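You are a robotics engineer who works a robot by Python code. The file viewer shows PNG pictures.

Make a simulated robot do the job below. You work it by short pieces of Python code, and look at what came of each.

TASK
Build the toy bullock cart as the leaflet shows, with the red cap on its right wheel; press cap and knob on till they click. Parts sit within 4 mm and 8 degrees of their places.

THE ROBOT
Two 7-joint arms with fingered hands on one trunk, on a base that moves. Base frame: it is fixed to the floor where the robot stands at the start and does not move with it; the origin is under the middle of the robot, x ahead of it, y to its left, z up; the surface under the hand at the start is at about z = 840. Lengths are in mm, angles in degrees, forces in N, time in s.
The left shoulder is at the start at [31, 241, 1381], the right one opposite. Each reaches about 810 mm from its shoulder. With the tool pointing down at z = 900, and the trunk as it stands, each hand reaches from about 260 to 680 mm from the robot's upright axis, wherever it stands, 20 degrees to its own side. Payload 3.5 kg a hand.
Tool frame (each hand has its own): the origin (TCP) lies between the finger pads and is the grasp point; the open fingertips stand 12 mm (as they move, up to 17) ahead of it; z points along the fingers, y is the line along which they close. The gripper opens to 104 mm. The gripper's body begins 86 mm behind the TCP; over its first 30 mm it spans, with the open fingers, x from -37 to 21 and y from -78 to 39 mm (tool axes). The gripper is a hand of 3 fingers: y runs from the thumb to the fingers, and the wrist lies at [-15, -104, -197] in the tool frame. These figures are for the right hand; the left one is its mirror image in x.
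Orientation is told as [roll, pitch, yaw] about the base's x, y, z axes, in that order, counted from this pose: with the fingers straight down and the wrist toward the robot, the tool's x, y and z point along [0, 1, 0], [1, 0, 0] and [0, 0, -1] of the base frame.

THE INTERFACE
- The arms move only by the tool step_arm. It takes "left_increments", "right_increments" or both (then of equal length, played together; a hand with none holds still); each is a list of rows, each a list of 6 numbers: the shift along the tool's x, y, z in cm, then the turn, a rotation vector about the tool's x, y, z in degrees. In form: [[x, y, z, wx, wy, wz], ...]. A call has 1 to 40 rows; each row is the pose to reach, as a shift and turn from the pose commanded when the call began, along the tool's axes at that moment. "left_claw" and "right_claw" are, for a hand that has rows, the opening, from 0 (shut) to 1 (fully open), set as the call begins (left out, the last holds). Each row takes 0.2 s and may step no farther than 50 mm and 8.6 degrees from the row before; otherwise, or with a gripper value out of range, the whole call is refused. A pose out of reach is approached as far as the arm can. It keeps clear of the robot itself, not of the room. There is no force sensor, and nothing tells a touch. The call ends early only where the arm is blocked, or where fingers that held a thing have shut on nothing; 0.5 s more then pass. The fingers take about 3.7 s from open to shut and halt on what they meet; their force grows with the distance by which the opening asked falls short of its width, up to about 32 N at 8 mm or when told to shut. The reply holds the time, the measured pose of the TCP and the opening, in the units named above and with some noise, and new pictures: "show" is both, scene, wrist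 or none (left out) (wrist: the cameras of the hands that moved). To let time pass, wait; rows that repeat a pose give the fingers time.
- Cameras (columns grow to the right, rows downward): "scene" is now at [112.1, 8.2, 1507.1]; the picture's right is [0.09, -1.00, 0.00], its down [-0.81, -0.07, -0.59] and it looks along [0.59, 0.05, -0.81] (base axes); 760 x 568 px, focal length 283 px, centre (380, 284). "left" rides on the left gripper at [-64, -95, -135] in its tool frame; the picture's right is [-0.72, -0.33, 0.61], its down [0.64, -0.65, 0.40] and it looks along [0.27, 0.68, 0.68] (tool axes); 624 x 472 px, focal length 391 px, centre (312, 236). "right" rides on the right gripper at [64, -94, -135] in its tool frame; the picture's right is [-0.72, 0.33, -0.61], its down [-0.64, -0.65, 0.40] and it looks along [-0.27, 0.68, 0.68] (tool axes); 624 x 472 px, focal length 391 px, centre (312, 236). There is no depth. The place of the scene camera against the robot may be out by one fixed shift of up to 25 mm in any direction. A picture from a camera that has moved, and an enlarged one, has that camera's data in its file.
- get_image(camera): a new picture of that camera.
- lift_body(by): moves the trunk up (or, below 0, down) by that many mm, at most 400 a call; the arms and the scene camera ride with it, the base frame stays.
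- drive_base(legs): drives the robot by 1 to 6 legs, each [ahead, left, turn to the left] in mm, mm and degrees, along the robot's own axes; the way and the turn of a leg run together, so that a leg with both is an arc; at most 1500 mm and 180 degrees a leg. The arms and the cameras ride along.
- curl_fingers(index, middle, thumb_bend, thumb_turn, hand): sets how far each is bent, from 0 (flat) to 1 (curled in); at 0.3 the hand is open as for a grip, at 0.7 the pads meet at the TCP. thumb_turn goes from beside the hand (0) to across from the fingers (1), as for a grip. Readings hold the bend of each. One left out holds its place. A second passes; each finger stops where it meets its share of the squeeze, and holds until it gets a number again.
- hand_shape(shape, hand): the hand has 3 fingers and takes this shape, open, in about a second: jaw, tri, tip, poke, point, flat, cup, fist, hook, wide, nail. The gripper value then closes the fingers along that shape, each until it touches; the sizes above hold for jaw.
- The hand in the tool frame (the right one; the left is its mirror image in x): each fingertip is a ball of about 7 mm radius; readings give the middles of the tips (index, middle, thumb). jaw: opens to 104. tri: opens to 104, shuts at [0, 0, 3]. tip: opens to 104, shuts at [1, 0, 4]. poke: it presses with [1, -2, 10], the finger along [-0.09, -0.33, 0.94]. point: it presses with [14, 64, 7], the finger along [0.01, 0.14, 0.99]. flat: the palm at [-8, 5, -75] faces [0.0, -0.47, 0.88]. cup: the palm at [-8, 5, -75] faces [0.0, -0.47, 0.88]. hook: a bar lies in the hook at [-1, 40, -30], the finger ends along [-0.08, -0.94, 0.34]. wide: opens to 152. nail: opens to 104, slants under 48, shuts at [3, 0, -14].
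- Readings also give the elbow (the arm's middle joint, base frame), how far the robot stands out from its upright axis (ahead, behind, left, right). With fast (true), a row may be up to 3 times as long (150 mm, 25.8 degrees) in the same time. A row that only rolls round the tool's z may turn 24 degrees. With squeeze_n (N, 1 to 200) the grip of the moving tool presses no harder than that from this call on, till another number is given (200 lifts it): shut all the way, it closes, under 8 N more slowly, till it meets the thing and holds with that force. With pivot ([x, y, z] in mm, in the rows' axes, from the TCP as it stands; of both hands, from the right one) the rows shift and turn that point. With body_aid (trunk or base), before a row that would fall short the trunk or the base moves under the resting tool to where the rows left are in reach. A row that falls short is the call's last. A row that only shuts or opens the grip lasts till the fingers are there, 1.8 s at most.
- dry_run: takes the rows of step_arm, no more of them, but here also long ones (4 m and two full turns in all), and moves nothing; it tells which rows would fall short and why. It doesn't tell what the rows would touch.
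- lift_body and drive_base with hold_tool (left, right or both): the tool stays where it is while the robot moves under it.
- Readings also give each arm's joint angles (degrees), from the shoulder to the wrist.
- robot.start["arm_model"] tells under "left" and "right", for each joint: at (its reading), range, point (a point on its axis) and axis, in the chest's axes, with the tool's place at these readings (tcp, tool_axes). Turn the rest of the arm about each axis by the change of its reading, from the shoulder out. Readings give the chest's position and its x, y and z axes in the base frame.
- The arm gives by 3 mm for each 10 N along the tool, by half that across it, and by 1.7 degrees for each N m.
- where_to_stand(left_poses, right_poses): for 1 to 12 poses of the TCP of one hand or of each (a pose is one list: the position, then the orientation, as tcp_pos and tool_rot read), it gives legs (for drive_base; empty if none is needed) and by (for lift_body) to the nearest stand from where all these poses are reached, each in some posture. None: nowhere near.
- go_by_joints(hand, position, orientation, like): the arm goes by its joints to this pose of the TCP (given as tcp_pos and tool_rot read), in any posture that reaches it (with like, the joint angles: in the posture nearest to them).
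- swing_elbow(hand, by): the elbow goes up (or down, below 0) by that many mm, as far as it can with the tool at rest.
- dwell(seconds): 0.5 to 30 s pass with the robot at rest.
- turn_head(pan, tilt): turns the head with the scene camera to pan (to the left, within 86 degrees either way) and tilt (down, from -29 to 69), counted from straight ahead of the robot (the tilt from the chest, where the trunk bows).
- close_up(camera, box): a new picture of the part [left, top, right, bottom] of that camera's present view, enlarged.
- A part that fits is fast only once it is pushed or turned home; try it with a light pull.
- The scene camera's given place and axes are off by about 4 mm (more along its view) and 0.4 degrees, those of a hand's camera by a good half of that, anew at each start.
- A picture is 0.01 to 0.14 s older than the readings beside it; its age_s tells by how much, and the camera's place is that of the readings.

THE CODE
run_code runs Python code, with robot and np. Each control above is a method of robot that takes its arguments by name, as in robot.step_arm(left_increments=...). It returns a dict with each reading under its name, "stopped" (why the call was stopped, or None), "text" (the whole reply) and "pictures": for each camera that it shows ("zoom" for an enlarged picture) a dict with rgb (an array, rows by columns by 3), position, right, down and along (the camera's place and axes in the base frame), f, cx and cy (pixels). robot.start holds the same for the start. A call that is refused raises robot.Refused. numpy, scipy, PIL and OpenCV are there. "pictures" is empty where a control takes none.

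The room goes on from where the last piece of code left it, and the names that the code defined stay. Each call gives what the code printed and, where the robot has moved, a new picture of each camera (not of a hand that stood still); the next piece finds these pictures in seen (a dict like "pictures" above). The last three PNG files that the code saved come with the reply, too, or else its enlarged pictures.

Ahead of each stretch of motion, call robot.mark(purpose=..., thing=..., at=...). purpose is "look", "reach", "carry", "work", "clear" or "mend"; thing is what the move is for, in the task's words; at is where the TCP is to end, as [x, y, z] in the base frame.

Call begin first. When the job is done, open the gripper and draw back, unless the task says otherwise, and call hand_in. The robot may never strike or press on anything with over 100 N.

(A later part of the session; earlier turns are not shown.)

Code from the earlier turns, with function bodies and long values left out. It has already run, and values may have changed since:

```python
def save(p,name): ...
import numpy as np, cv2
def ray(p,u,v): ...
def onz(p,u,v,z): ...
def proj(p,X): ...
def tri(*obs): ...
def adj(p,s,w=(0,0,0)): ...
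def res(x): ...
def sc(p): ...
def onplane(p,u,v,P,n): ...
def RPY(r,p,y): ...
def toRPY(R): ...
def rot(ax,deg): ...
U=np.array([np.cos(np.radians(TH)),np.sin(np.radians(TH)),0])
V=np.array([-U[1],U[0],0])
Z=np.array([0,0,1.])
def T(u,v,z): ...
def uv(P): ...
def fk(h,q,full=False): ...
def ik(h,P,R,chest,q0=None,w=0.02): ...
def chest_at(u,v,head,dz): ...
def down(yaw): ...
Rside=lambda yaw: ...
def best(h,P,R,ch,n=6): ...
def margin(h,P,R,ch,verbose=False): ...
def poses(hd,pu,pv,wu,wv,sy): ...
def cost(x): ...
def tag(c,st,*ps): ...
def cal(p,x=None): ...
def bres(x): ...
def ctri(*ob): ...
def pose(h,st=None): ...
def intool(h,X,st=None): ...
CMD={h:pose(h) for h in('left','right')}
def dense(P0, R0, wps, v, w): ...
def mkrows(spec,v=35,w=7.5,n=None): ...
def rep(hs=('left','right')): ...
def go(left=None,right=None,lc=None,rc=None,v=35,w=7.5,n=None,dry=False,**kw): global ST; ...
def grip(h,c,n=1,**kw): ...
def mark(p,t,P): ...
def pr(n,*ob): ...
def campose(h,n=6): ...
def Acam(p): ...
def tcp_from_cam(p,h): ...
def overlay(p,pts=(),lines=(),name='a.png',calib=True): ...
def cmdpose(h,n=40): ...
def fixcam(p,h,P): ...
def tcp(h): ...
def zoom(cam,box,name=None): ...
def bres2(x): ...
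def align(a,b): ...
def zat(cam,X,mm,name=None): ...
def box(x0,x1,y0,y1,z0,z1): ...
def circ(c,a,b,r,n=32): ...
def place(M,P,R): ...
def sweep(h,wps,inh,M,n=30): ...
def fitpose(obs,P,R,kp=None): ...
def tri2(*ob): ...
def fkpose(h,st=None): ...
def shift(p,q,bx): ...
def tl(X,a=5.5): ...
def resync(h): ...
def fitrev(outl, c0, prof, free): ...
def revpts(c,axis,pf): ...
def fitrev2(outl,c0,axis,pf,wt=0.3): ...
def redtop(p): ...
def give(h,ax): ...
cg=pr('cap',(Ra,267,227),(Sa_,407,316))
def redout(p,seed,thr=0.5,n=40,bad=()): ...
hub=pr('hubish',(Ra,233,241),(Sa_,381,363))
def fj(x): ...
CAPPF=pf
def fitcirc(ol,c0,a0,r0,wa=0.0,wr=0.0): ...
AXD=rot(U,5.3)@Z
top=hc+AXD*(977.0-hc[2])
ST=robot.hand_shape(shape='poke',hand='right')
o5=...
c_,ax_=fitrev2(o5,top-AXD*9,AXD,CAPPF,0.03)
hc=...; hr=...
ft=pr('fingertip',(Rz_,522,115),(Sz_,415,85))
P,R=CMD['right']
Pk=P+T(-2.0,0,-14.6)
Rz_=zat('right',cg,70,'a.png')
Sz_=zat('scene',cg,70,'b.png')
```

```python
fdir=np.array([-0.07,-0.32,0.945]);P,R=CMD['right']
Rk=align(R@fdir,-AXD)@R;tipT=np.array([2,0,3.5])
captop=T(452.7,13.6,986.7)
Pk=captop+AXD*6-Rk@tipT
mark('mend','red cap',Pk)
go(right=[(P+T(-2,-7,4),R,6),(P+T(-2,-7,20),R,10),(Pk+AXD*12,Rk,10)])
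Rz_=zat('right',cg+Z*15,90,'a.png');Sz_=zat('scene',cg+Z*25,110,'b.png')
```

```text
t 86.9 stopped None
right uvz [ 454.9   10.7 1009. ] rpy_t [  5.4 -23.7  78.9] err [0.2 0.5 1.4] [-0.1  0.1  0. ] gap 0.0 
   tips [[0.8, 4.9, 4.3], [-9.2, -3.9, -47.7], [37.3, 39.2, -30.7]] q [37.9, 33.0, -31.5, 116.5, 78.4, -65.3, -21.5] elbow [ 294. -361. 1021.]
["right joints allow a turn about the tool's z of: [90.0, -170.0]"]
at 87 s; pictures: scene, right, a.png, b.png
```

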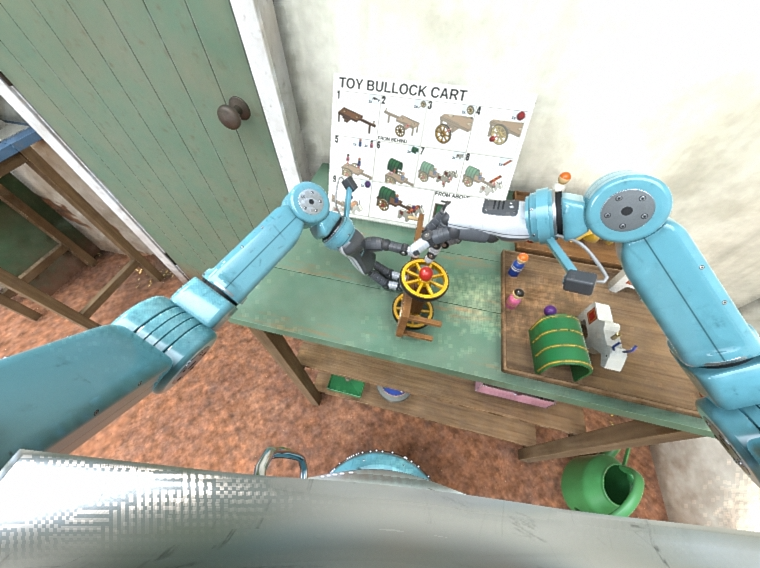

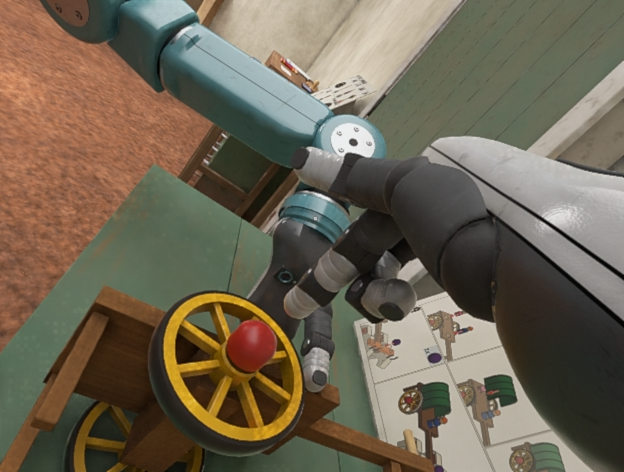

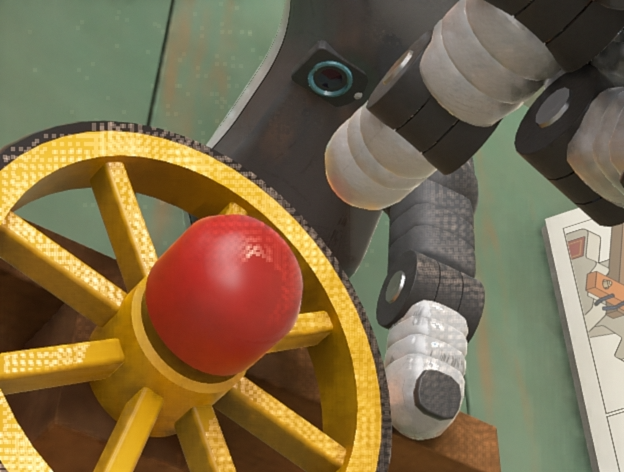

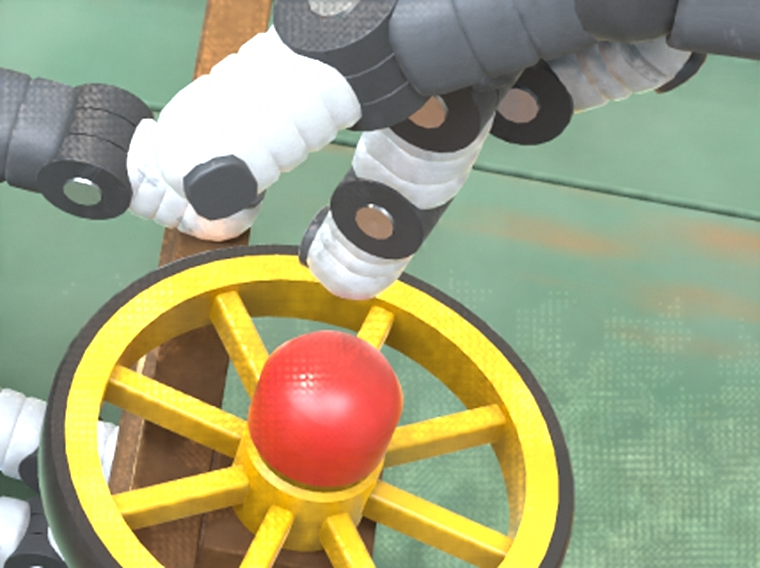

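```python
o6=[(Rz_,[(146,297),(151,270),(170,248),(195,225),(232,215),(265,224),(290,248),(302,285),(297,318),(280,343),(250,367),(220,376),(185,365),(157,335)]),(Sz_,[(248,422),(255,385),(268,355),(295,336),(330,329),(365,340),(390,365),(403,400),(397,432),(380,467),(355,484),(325,489),(290,480),(260,455)])]
c_,ax_=fitrev2(o6,top-AXD*9,AXD,CAPPF,0.03);print(uv(c_),uv(ax_)*57.3);captop=c_+ax_*18;print(uv(captop))
ft=pr('fingertip',(Rz_,372,163),(Sz_,354,253));a=pr('dip',(Rz_,403,68),(Sz_,374,222))
P,R=CMD['right'];tipT=R.T@(ft-P);Rk=rot(U,-2.5)@R;Pk=captop+AXD*6.5-Rk@tipT
mark('work','red cap',Pk-AXD*3)
go(right=[(Pk+AXD*3,Rk,7),(Pk-AXD*4,Rk,2.5)])
Rz_=zat('right',cg+Z*5,80,'a.png');Sz_=zat('scene',cg,70,'b.png');print(redtop(Sz_),'give',give('right',AXD))
```

```text
res 0.49
[452.17  15.57 966.38] [ 0.72 -5.15 57.06]
[452.39  13.95 984.3 ]
fingertip base [ 432.8  141.3 1006.9] uvz [ 455.    15.7 1006.9] [0.2, 0.2]
dip base [ 425.6  137.6 1023.5] uvz [ 447.    14.2 1023.5] [0.0, 0.0]
t 88.7 stopped None
right uvz [452.6   7.7 991. ] rpy_t [  4.9 -21.8  79. ] err [ 0.5 -0.5  3.3] [ 0.4  0.  -0.1] gap 0.0 
   tips [[1.2, 5.7, 3.6], [-9.2, -3.9, -47.7], [36.7, 40.3, -30.6]] q [36.7, 33.4, -32.8, 116.4, 76.5, -65.0, -22.1] elbow [ 285. -361. 1018.]
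["right joints allow a turn about the tool's z of: [90.0, -170.0]"]
[259, 219, 194, 166] give 3.0
at 89 s; pictures: scene, right, a.png, b.png
```

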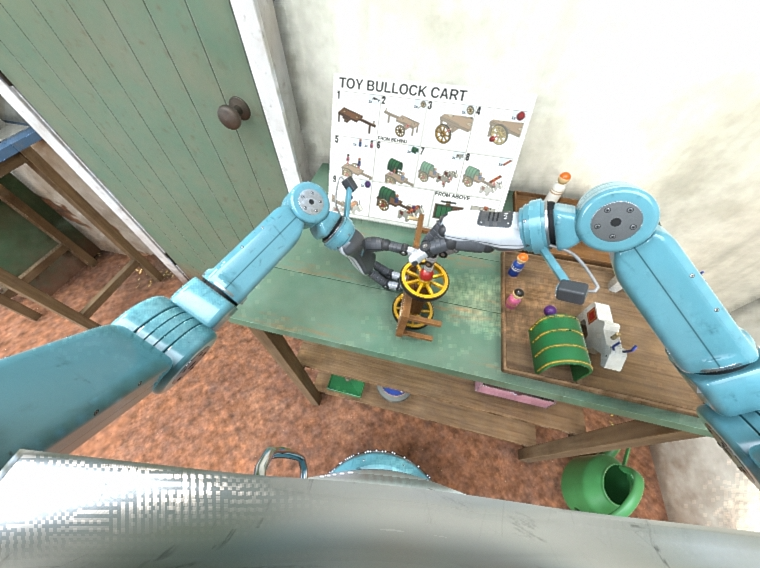

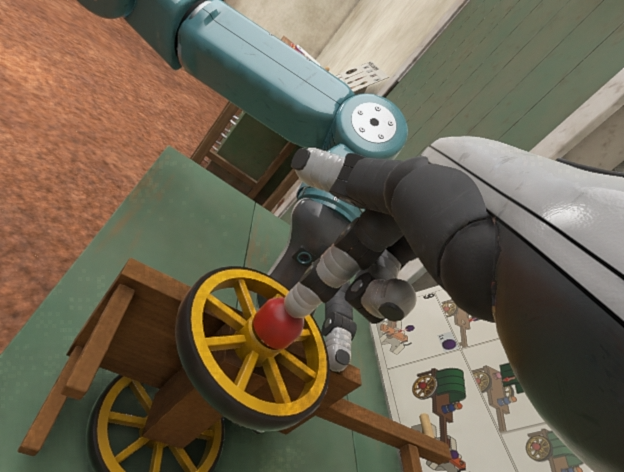

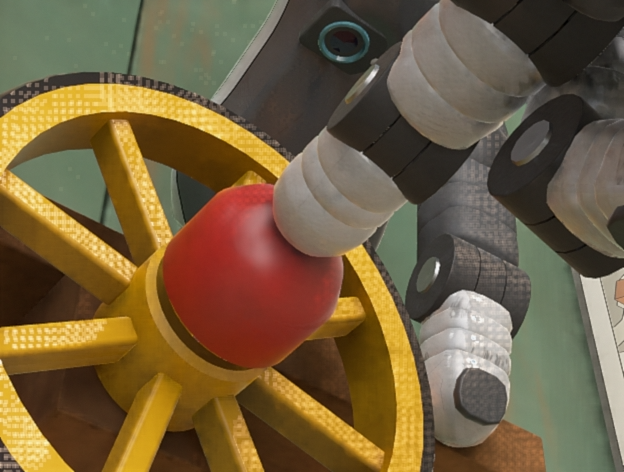

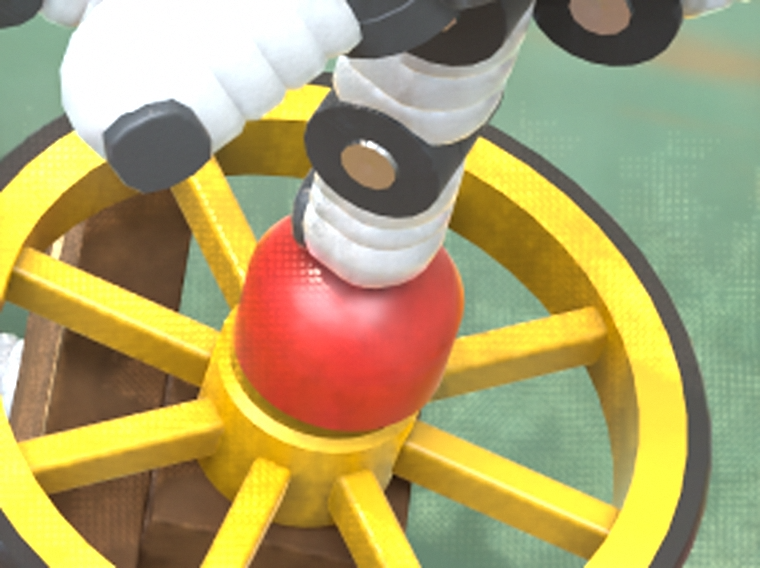

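```python
Sref=Sz_;ims=[]
for dd in(6.5,9.5):
    go(right=[(Pk-AXD*dd-V*0.15*(dd-4),Rk,2.5)])
    Rz_=zat('right',cg+Z*5,80,'a.png');Sz_=zat('scene',cg,70,'b.png');sh=shift(Sref,Sz_,[200,445,420,540])
    print(dd,redtop(Sz_),'hub shift',sh,'give',give('right',AXD))
    if abs(ST['right_fingertips'][0][1]-5.3)>2.5 or np.abs(sh[0]).max()>30: break
```

```text
t 89.4 stopped None
right uvz [453.6   8.4 992.5] rpy_t [  4.7 -22.1  79. ] err [1.5 0.3 7.3] [ 0.7 -0.2 -0.1] gap 0.0 
   tips [[1.3, 4.6, 3.7], [-9.2, -3.9, -47.7], [36.7, 40.3, -30.6]] q [36.6, 33.4, -32.8, 116.4, 76.6, -64.8, -22.3] elbow [ 285. -361. 1018.]
["right joints allow a turn about the tool's z of: [90.0, -170.0]"]
6.5 [268, 225, 195, 165] hub shift (array([6, 3]), 0.99) give 6.2
t 90.5 stopped None
right uvz [453.5   8.7 992.4] rpy_t [  4.7 -22.4  79. ] err [ 1.4  0.8 10.1] [ 1.  -0.3 -0.1] gap 0.0 
   tips [[1.8, 3.2, 3.5], [-9.2, -3.9, -47.7], [36.1, 38.5, -31.2]] q [36.4, 33.4, -32.7, 116.4, 76.7, -64.4, -22.6] elbow [ 288. -364. 1014.]
["right joints allow a turn about the tool's z of: [90.0, -170.0]"]
9.5 [250, 183, 197, 185] hub shift (array([-7, -5]), 0.95) give 9.3
at 91 s; pictures: scene, right, a.png, b.png
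```

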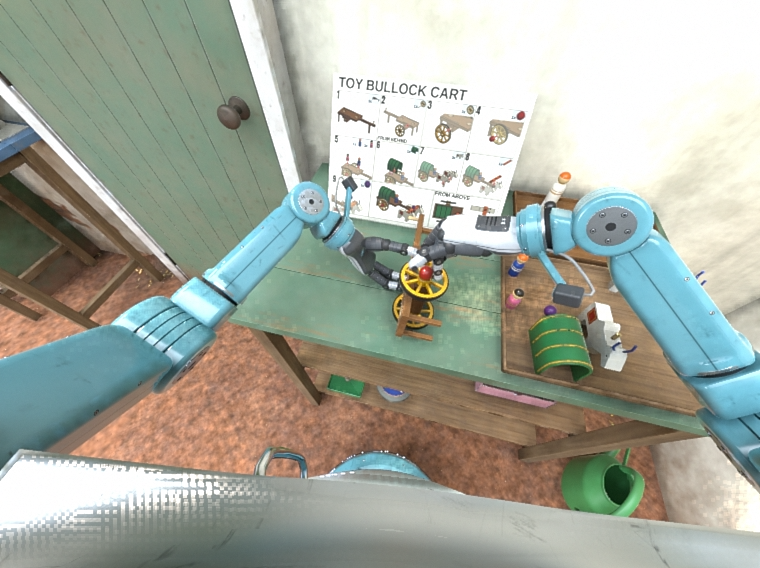

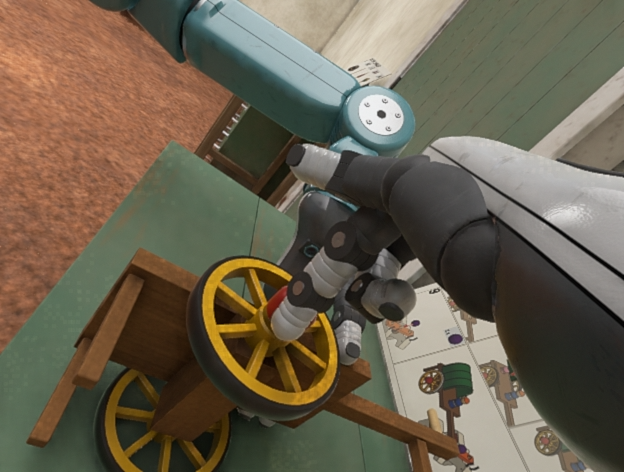

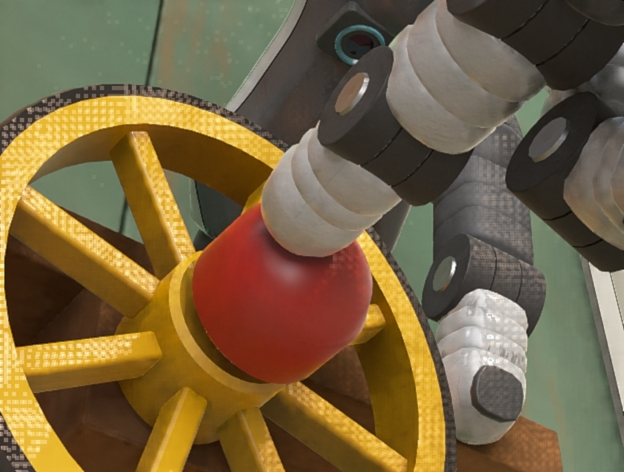

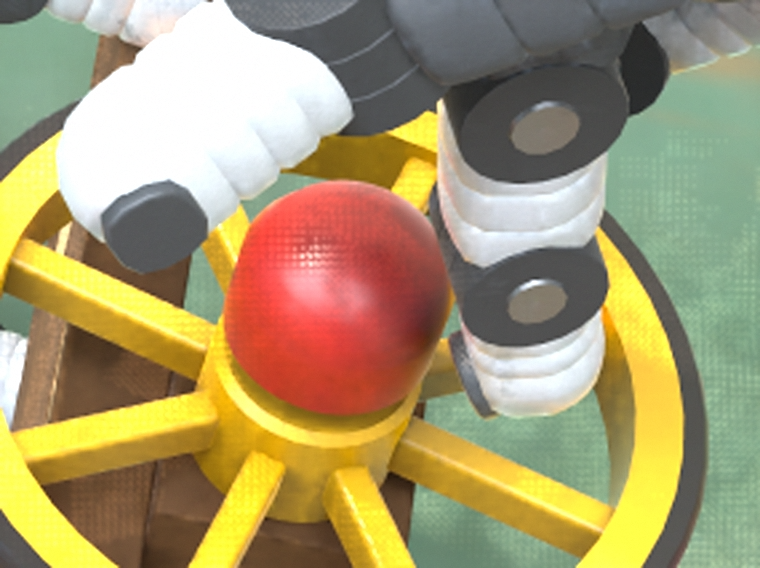

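```python
RzLoad=Rz_
P,R=CMD['right'];mark('clear','red cap',P+T(0,-25,35))
go(right=[(P+T(-2,-10,4),R,6),(P+T(0,-22,32),R,12)])
Rz_=zat('right',cg,60,'a.png');Sz_=zat('scene',cg,70,'b.png');Rlow=zat('right',T(453,22,855),130,'c.png');Slow=zat('scene',T(453,22,860),130)
```

```text
t 92.8 stopped None
right uvz [ 453.4  -13.7 1015.4] rpy_t [  5.  -21.4  79. ] err [1.3 0.4 1.1] [ 0.   0.2 -0. ] gap 0.0 
   tips [[1.3, 4.5, 4.4], [-9.2, -3.9, -47.7], [37.9, 39.3, -30.9]] q [37.7, 36.1, -29.1, 118.7, 80.3, -68.1, -20.8] elbow [ 291. -375. 1030.]
["right joints allow a turn about the tool's z of: [90.0, -180.0]"]
at 93 s; pictures: scene, right, a.png, b.png, c.png
```

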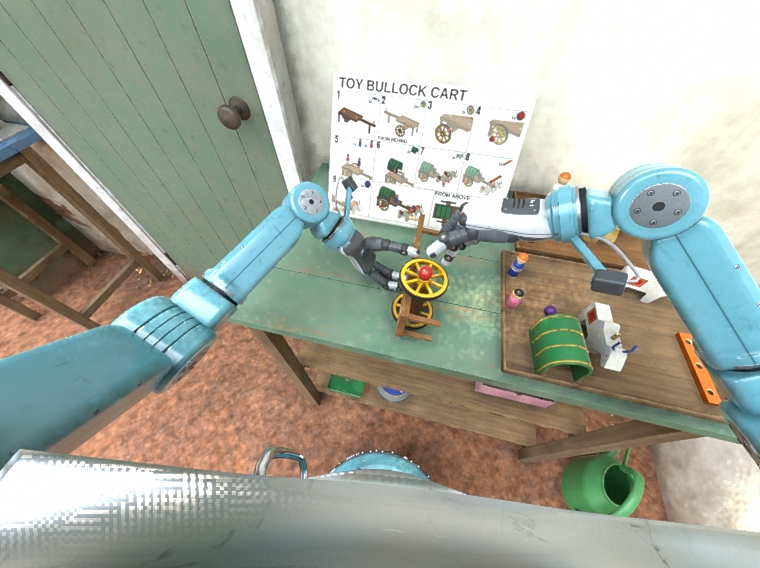

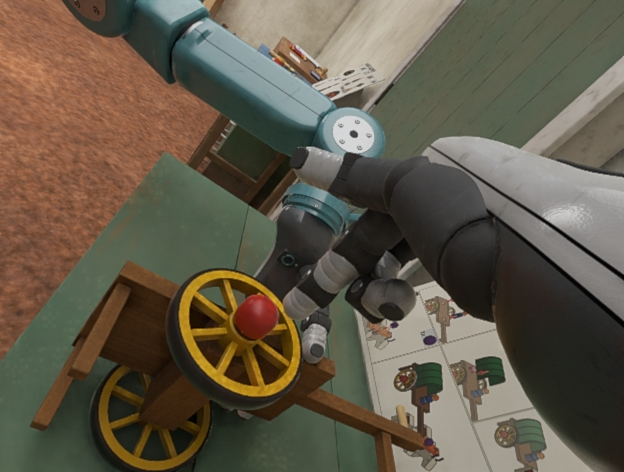

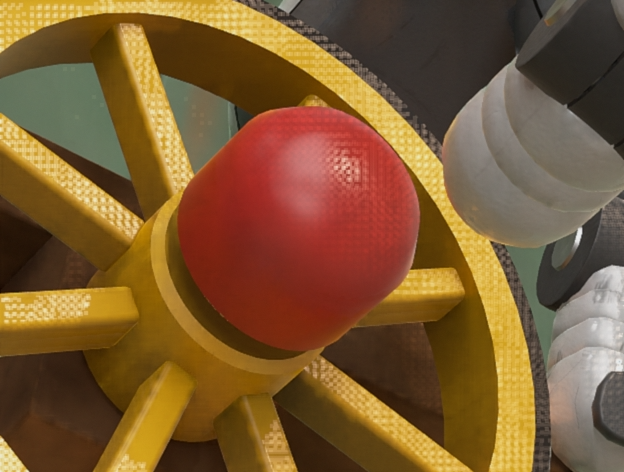

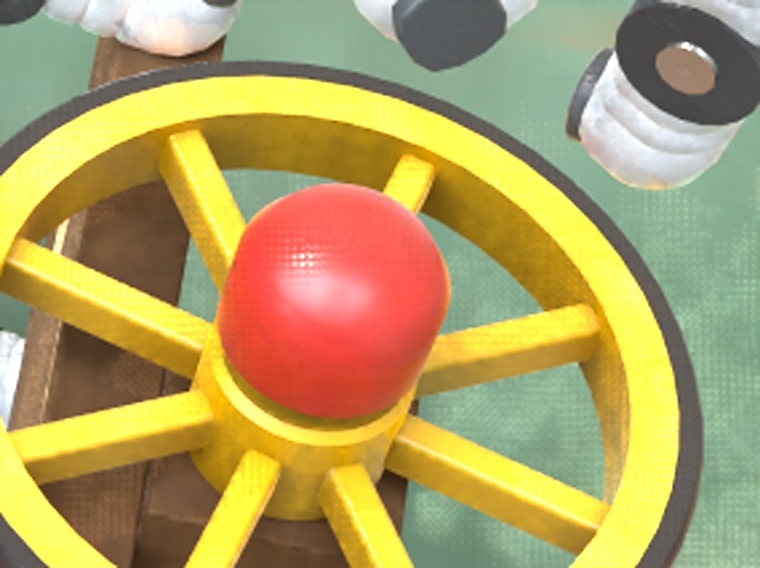

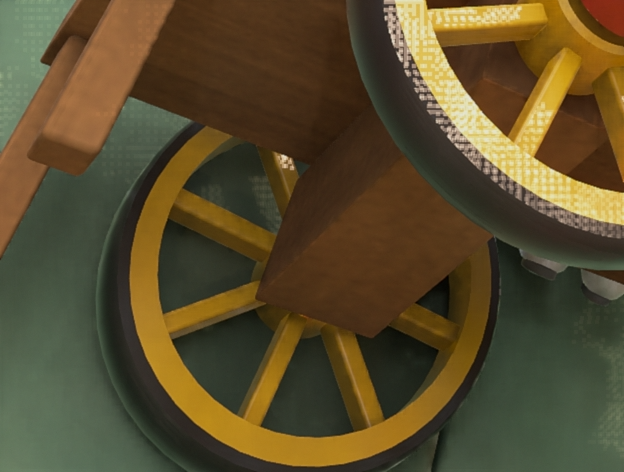

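```python
o6=[(Rz_,[(178,225),(183,195),(205,165),(235,135),(265,112),(310,106),(355,120),(395,155),(417,200),(418,245),(403,282),(370,313),(335,340),(295,351),(250,338),(210,305),(186,265)]),(Sz_,[(219,315),(227,275),(243,232),(272,203),(305,187),(345,183),(385,194),(420,220),(443,255),(449,295),(438,338),(420,380),(390,406),(340,417),(292,409),(252,385),(226,350)])]
c_,ax_=fitrev2(o6,top-AXD*9,AXD,CAPPF,0.03);print(uv(c_),uv(ax_)*57.3)
hc,ha,hr=fitcirc([(Sz_,[(207,345),(206,368),(220,403),(260,433),(305,444),(355,441),(395,418),(412,392)]),(Rz_,[(151,250),(156,215),(172,196),(160,292),(185,332),(225,362),(268,374),(302,368)])],hub,AXD,11,wa=1);print(uv(hc),hr,'gap',(c_-hc)@AXD)
SzSeat=Sz_;resync('right')
Rg=rot(U,9)@down(80);Pg=c_+AXD*8-Rg@np.array([-2,0.3,3.5])
mark('work','red cap',Pg)
ST=robot.hand_shape(shape='jaw',hand='right')
go(right=[(Pg+AXD*24,Rg),(Pg,Rg,8)],rc=0.28,n=12)
grip('right',0,squeeze_n=8)
Ra=zoom('right',[230,240,390,400],'a.png');Sz0=zat('scene',cg,70,'b.png')
```

```text
res 0.42
[453.35  15.36 967.29] [ 0.64 -0.81 57.29]
res 0.69
[453.35  16.68 964.69] 11.00610435158883 gap 2.7093391436184
t 96.8 stopped None
right uvz [451.4  15.  979. ] rpy_t [ 1.3 -9.  80. ] err [0.  0.9 0.3] [ 0.1 -0.3  0.1] gap 24.1 
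   tips [[-2.5, 29.2, 7.2], [-12.4, 21.4, 4.2], [39.7, 44.1, -37.6]] q [45.3, 30.0, -41.1, 116.3, 66.5, -75.1, -12.8] elbow [ 320. -338. 1034.]
["right joints allow a turn about the tool's z of: [80.0, -180.0]"]
t 102.3 stopped None
right uvz [451.4  15.1 979. ] rpy_t [ 1.3 -9.  80. ] err [0.1 1.  0.3] [ 0.1 -0.3  0.1] gap 21.7 
   tips [[-4.2, 53.6, 2.7], [-11.8, 12.7, 4.0], [17.8, 46.1, -36.8]] q [45.3, 30.0, -41.1, 116.3, 66.5, -75.1, -12.8] elbow [ 320. -338. 1034.]
["right joints allow a turn about the tool's z of: [80.0, -180.0]"]
at 103 s; pictures: scene, right, a.png, b.png
```

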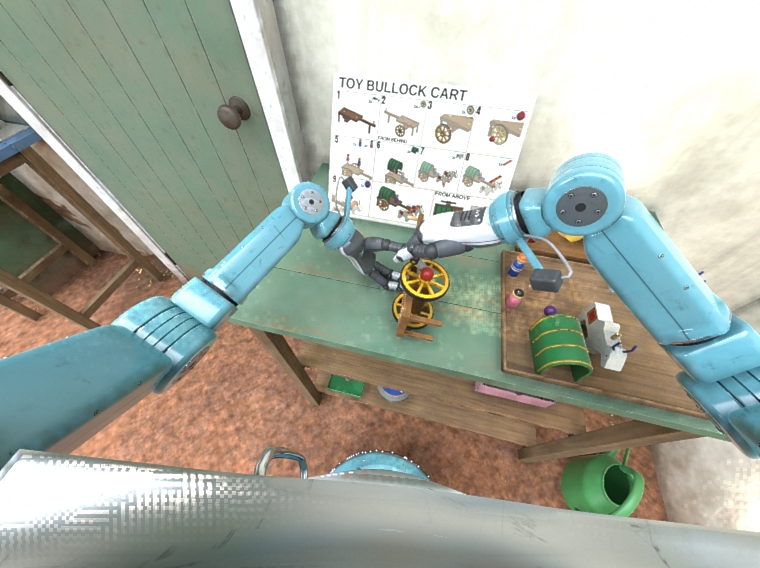

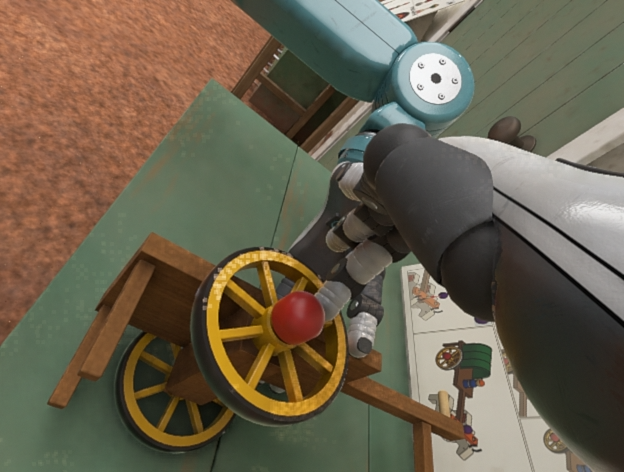

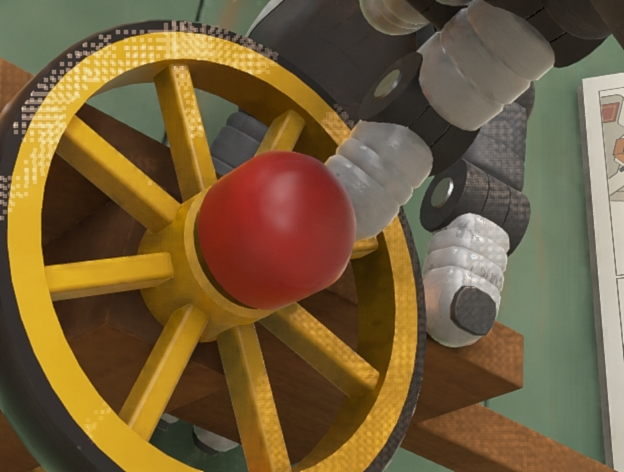

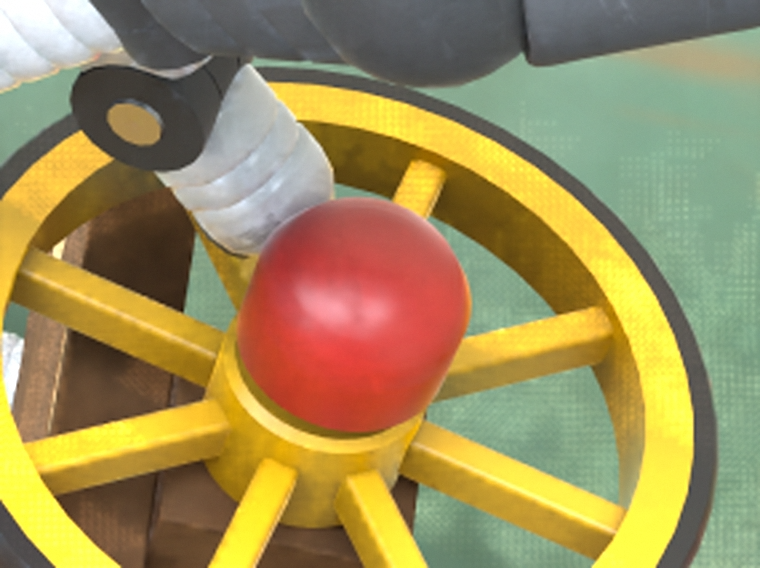

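```python
print(ST['right_bend'],ST['right_shape'])
P,R=CMD['right'];mark('mend','right thumb',P+T(0,-50,50))
grip('right',0.3)
go(right=[(P+AXD*25,R,12),(P+T(0,-50,50),R,25)])
zat('scene',CMD['right'][0]+Z*50,240,'a.png');print(ST['right_bend'])
```

```text
[0.33, 0.65, 1.0, 0.0] jaw
t 108.8 stopped None
right uvz [451.3  14.9 979. ] rpy_t [ 1.3 -9.  80. ] err [0.  0.8 0.3] [ 0.1 -0.3  0.1] gap 25.4 
   tips [[-2.4, 29.9, 6.7], [-12.1, 23.3, 4.4], [16.3, 45.0, -41.6]] q [45.3, 30.1, -41.1, 116.4, 66.5, -75.1, -12.8] elbow [ 320. -338. 1034.]
["right joints allow a turn about the tool's z of: [80.0, -180.0]"]
t 110.6 stopped None
right uvz [ 451.1  -36.5 1029.3] rpy_t [ 1.7 -8.9 79.9] err [-0.3 -0.6  0.6] [0.1 0.1 0. ] gap 25.5 
   tips [[-1.1, 28.8, 7.0], [-12.1, 23.3, 4.4], [16.3, 45.0, -41.6]] q [48.2, 37.3, -33.6, 120.8, 77.3, -80.2, -12.0] elbow [ 323. -372. 1061.]
["right joints allow a turn about the tool's z of: [150.0, -180.0]"]
[0.49, 0.58, 1.0, 0.0]
at 111 s; pictures: scene, right, a.png
```

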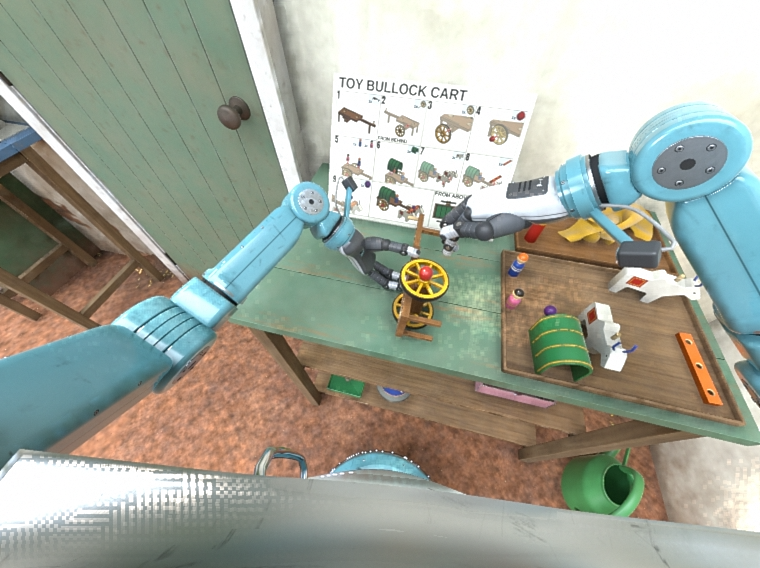

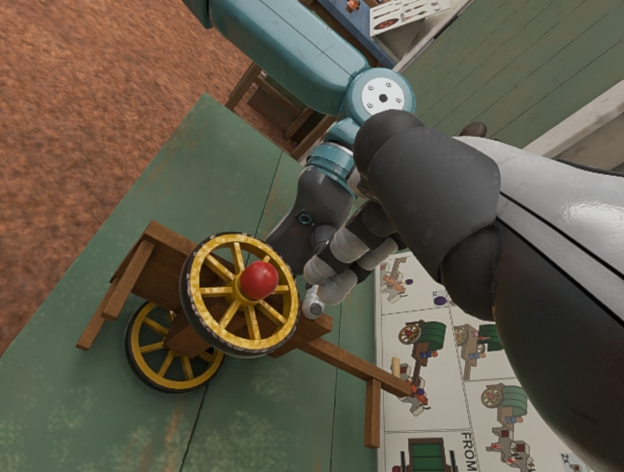

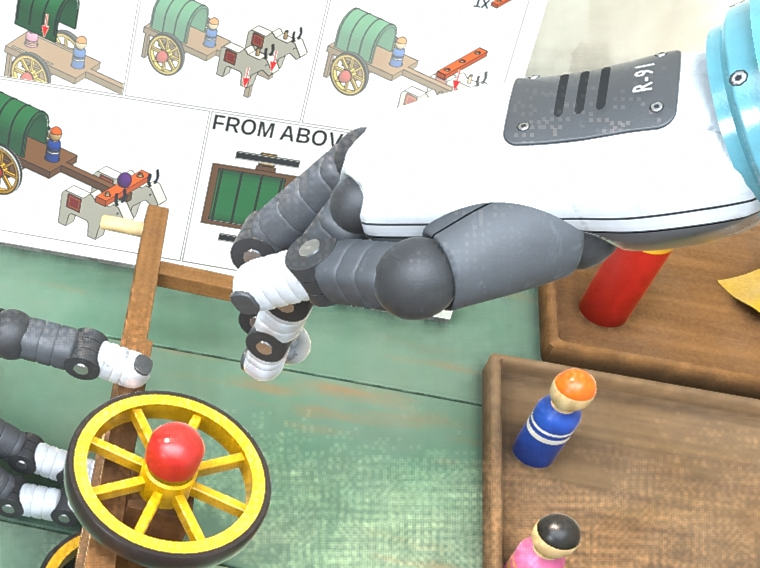

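```python
ST=robot.curl_fingers(thumb_bend=0.2,hand='right');rep(['right']);print(ST['right_bend'],ST['stopped'])
if ST['right_bend'][2]<0.7:
    ST=robot.curl_fingers(thumb_bend=0.4,thumb_turn=1.0,hand='right');rep(['right']);print(ST['right_bend'])
```

```text
right uvz [ 451.1  -36.6 1029.3] rpy_t [ 1.7 -8.9 79.9] err [-0.2 -0.8  0.6] [0.1 0.1 0. ] gap 33.8 
   tips [[2.3, 24.4, 4.8], [-10.2, 22.5, 3.9], [13.3, 51.0, -33.9]] q [48.2, 37.3, -33.6, 120.8, 77.3, -80.2, -12.0] elbow [ 323. -375. 1057.]
[0.56, 0.58, 0.86, 0.24] None
at 112 s; pictures: scene, right
```

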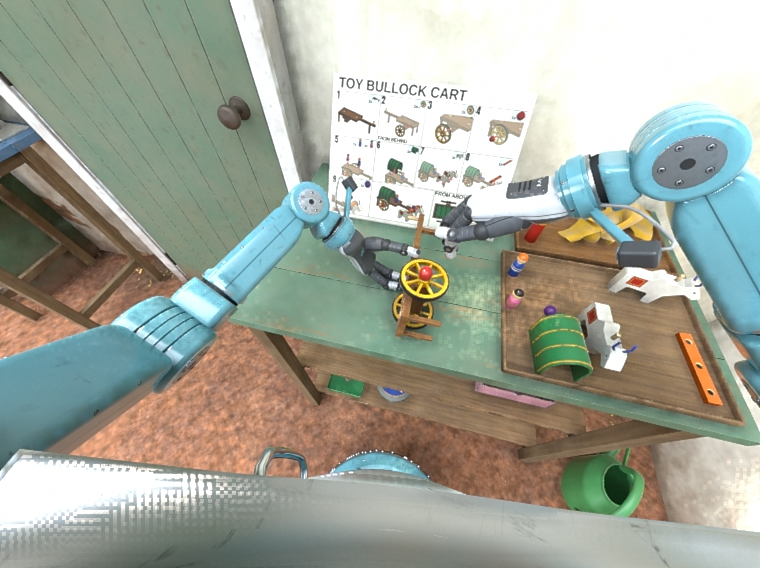

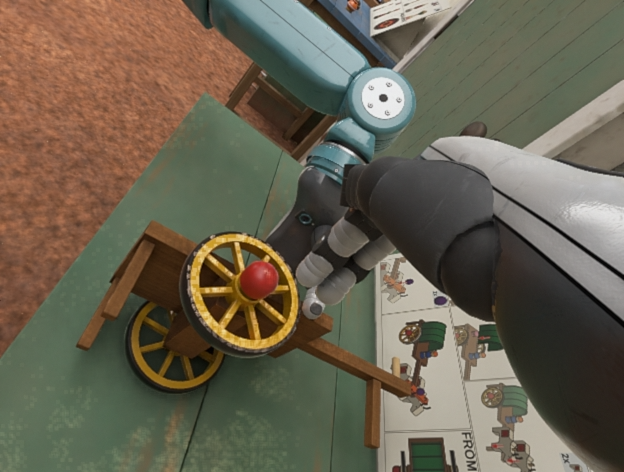

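```python
ST=robot.curl_fingers(thumb_bend=0.0,thumb_turn=0.0,hand='right');rep(['right']);print(ST['right_bend'],ST['stopped'])
zat('scene',CMD['right'][0]+Z*50,240,'a.png');
```

```text
right uvz [ 451.1  -36.7 1029.3] rpy_t [ 1.7 -8.9 79.9] err [-0.2 -0.9  0.6] [0.1 0.1 0. ] gap 45.8 
   tips [[5.3, 23.6, 4.4], [-10.2, 22.5, 3.9], [50.3, 39.7, -31.8]] q [48.2, 37.3, -33.6, 120.8, 77.3, -80.2, -12.0] elbow [ 323. -375. 1057.]
[0.56, 0.58, 0.33, 0.31] None
at 113 s; pictures: scene, right, a.png
```

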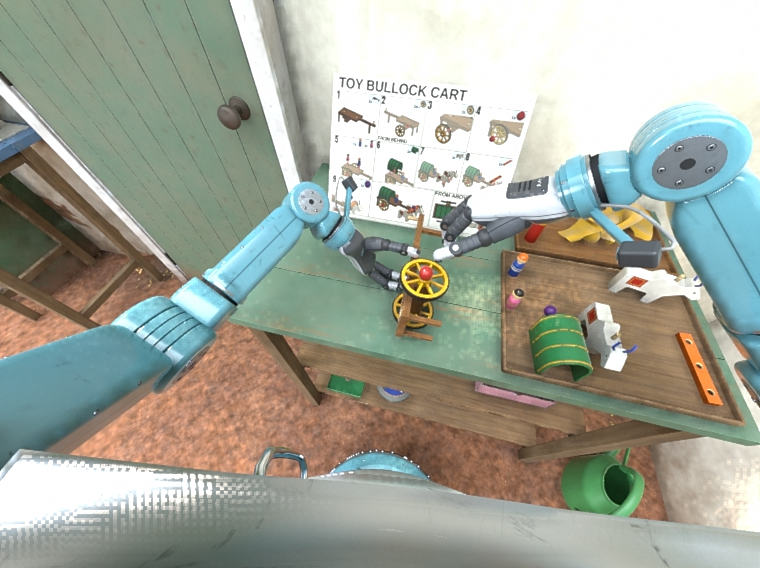

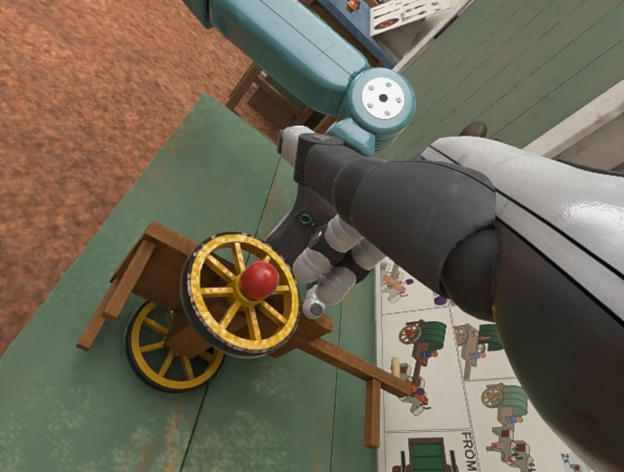

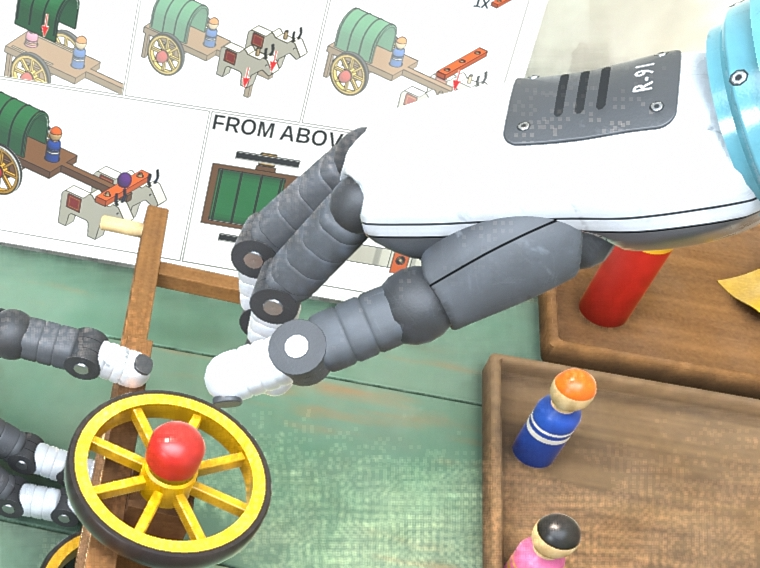

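```python
ST=robot.curl_fingers(thumb_bend=0.2,thumb_turn=1.0,hand='right');rep(['right']);print(ST['right_bend'],ST['stopped'])
if ST['right_fingertips'][2][1]<0:
    ST=robot.hand_shape(shape='jaw',hand='right');rep(['right']);print(ST['right_bend'])
```

```text
right uvz [ 451.1  -36.7 1029.3] rpy_t [ 1.7 -8.9 79.9] err [-0.2 -0.9  0.6] [0.1 0.1 0. ] gap 64.5 
   tips [[5.3, 23.6, 4.4], [-10.2, 22.5, 3.9], [75.1, 0.0, -23.8]] q [48.2, 37.3, -33.6, 120.8, 77.3, -80.2, -12.0] elbow [ 323. -375. 1057.]
[0.56, 0.58, 0.33, 0.31] None
at 115 s; pictures: scene, right
```

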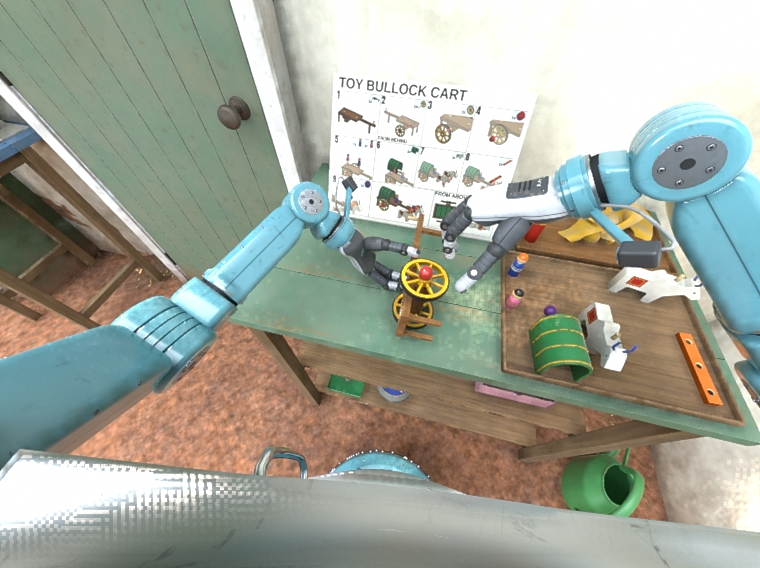

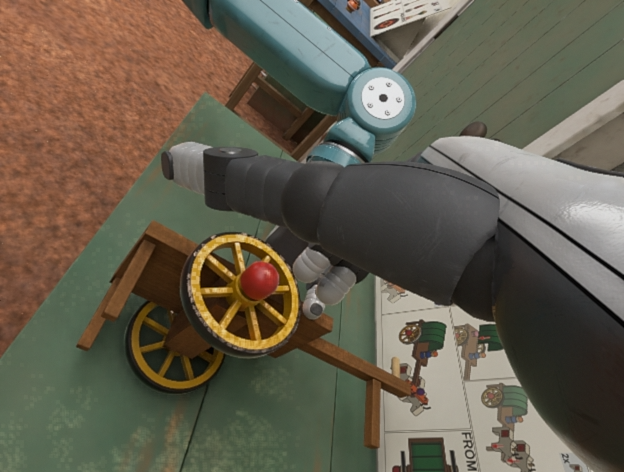

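```python
ST=robot.hand_shape(shape='jaw',hand='right');print(ST['text'])
zat('scene',CMD['right'][0]+Z*60-V*40,240,'a.png');
```

```text
time_s: 115.5
left_tcp_pos: [479.5, 187.2, 905.0]
left_tool_rot: [2.7, 85.3, 106.9]
left_finger_gap: 68.9
left_shape: jaw
left_bend: [0.42, 0.41, 0.48, 0.99]
left_fingertips: [[-6.3, 43.8, 4.1], [11.1, 44.7, 3.9], [-0.8, -43.9, 2.4]]
left_joint angles: [43.2, 13.1, -35.7, 74.2, 75.7, -81.8, 110.2]
left_elbow: [141.5, 377.3, 1004.6]
right_tcp_pos: [443.6, 89.8, 1029.3]
right_tool_rot: [1.7, -8.9, 96.0]
right_finger_gap: 100.3
right_shape: jaw
right_bend: [0.31, 0.3, 0.31, 0.96]
right_fingertips: [[5.4, 58.0, 2.2], [-11.3, 59.6, 4.0], [2.5, -57.9, 1.5]]
right_joint angles: [48.2, 37.3, -33.6, 120.8, 77.3, -80.2, -12.0]
right_elbow: [414.7, -270.9, 1057.2]
trunk travel left (down, up): [-326.0, 428.0]
robot x, y, heading: [22.0, 8.2, 23.8]
stands out: [596.0, 240.0, 366.0, 485.0]
chest position: [62.4, 23.0, 1232.0]
chest axes: [[0.9089, 0.4029, -0.1075], [-0.4052, 0.9142, 0.0], [0.0983, 0.0436, 0.9942]]
head pan, tilt: [5.3, 54.0]
at 116 s; pictures: scene, right, a.png
```

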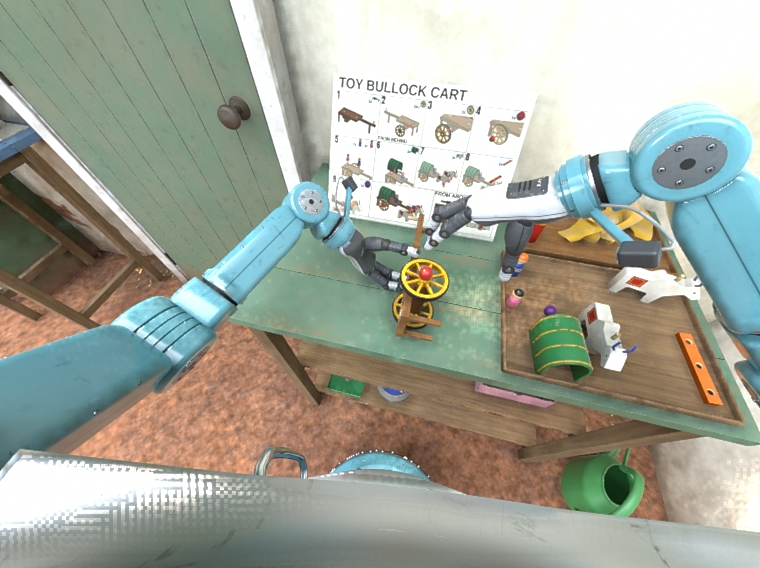

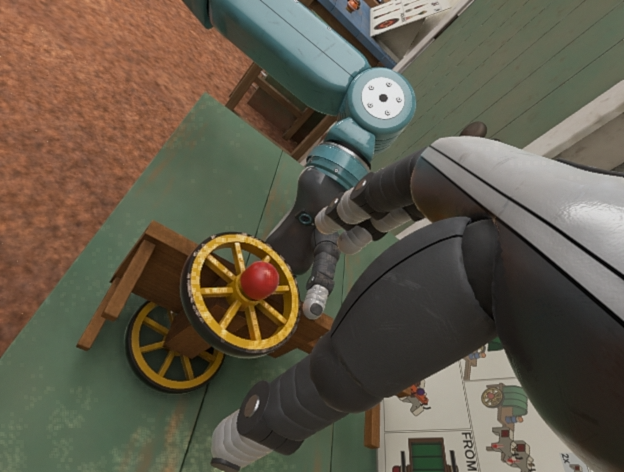

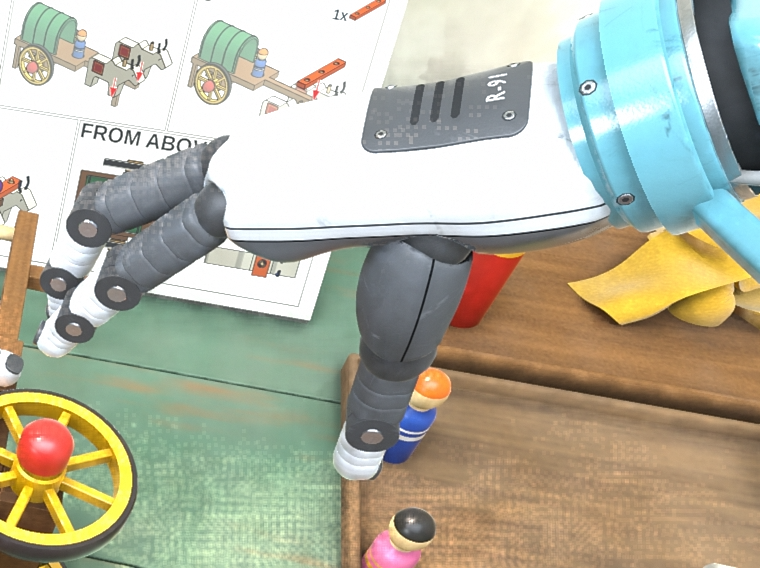

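```python
print(redtop(zat('scene',cg,70)),redtop(SzSeat))
mark('work','red cap',Pg)
go(right=[(Pg+AXD*26,Rg)],rc=0.28,n=11)
assert ST['right_fingertips'][2][1]<-15
go(right=[(Pg,Rg,10)])
grip('right',0,squeeze_n=8)
Ra=zoom('right',[230,240,390,400],'a.png');Sz0=zat('scene',cg,70,'b.png');S0w=zat('scene',T(455,25,925),240)
```

```text
[250, 188, 191, 187] [244, 185, 195, 185]
t 118.1 stopped None
right uvz [ 451.2   11.2 1004.2] rpy_t [ 1.7 -8.8 79.9] err [-0.1 -0.5 -0.4] [-0.   0.1  0. ] gap 29.4 
   tips [[6.0, 20.9, 4.8], [-11.1, 21.4, 4.1], [-0.3, -23.2, 2.6]] q [48.5, 30.2, -40.0, 117.3, 69.2, -77.9, -10.2] elbow [ 330. -336. 1045.]
["right joints allow a turn about the tool's z of: [80.0, -180.0]"]
t 119.3 stopped None
right uvz [450.1  13.1 977.8] rpy_t [ 1.7 -8.9 79.9] err [-1.2 -1.  -0.9] [0.1 0.1 0. ] gap 30.5 
   tips [[6.0, 20.9, 4.8], [-11.1, 21.4, 4.1], [-0.3, -23.2, 2.6]] q [45.6, 30.2, -41.5, 116.1, 66.9, -74.9, -12.5] elbow [ 322. -337. 1033.]
["right joints allow a turn about the tool's z of: [80.0, -180.0]"]
t 120.9 stopped None
right uvz [450.   12.9 977.7] rpy_t [ 1.7 -8.9 79.9] err [-1.3 -1.2 -1. ] [0.1 0.1 0. ] gap 17.0 
   tips [[6.4, 13.1, 3.6], [-11.0, 15.1, 3.6], [0.4, -16.0, 2.5]] q [45.5, 30.2, -41.5, 116.1, 66.9, -74.9, -12.5] elbow [ 322. -337. 1033.]
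["right joints allow a turn about the tool's z of: [80.0, -180.0]"]
at 121 s; pictures: scene, right, a.png, b.png
```

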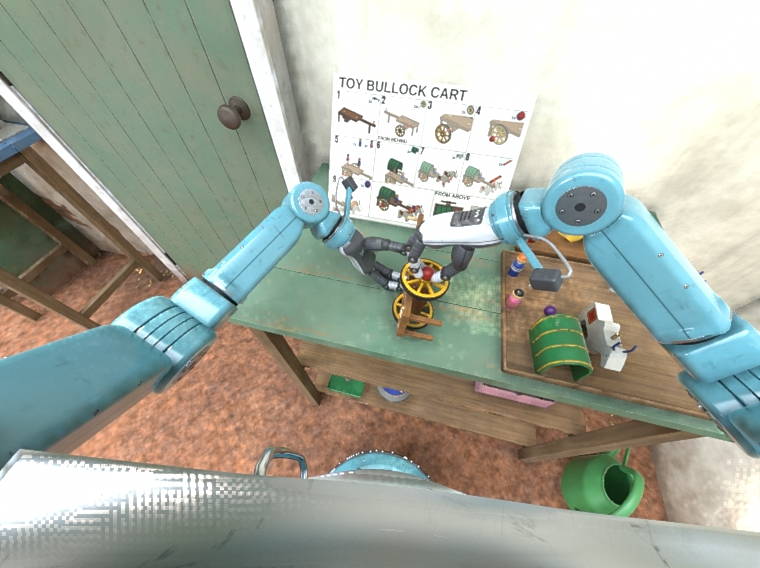

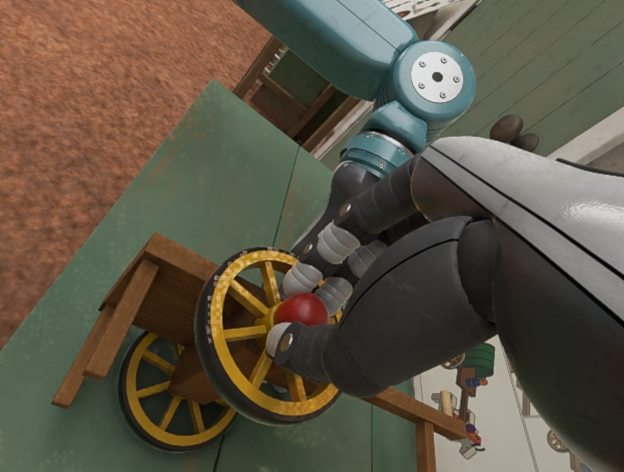

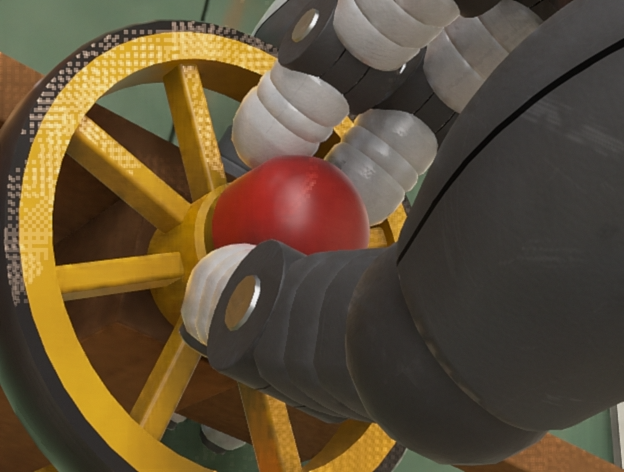

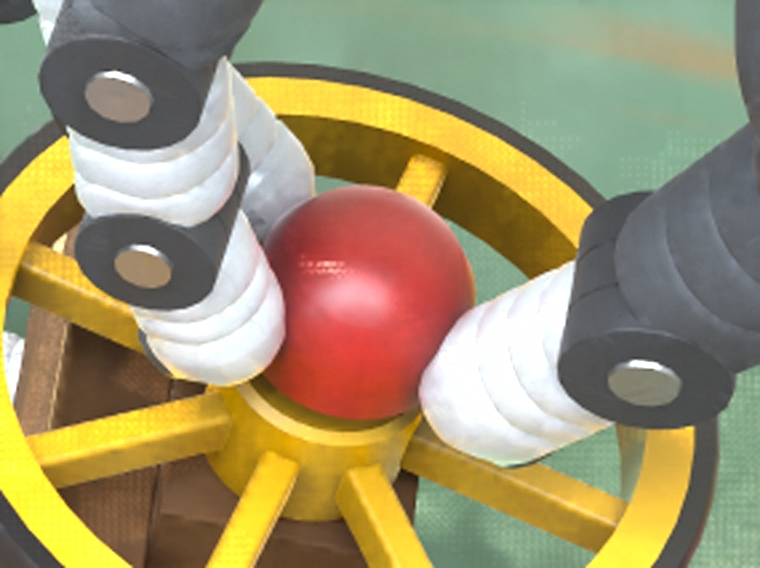

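```python
P,R=CMD['right'];g0=give('right',AXD)
go(right=[(P+AXD*4,R,2)])
Rb=zoom('right',[230,240,390,400],'a.png');Sz1=zat('scene',cg,70,'b.png');S1w=zat('scene',T(455,25,925),240,'c.png')
print('give',g0,give('right',AXD),'cap',redtop(Sz0),redtop(Sz1),'in hand',redtop(Ra),redtop(Rb),'hub',shift(Sz0,Sz1,[200,450,400,540]),'low wheel',shift(S0w,S1w,[350,490,450,520]),'leg',shift(S0w,S1w,[490,460,540,510]),'table',shift(S0w,S1w,[560,350,740,440]))
```

```text
t 122.0 stopped None
right uvz [451.7  13.9 981.2] rpy_t [ 1.7 -8.8 79.9] err [ 0.3  0.1 -1.5] [-0.   0.1  0. ] gap 15.4 
   tips [[6.5, 10.9, 4.2], [-11.0, 15.1, 3.6], [0.5, -14.7, 2.0]] q [46.0, 30.1, -41.4, 116.2, 67.2, -75.4, -12.2] elbow [ 328. -336. 1037.]
["right joints allow a turn about the tool's z of: [80.0, -180.0]"]
give -1.1 -1.6 cap [266, 190, 204, 205] [276, 168, 198, 207] in hand [224, 155, 143, 101] [230, 161, 135, 91] hub (array([  9, -23]), 0.99) low wheel (array([ 3, -1]), 0.99) leg (array([ 5, -8]), 0.91) table (array([0, 0]), 0.99)
at 122 s; pictures: scene, right, a.png, b.png, c.png
```

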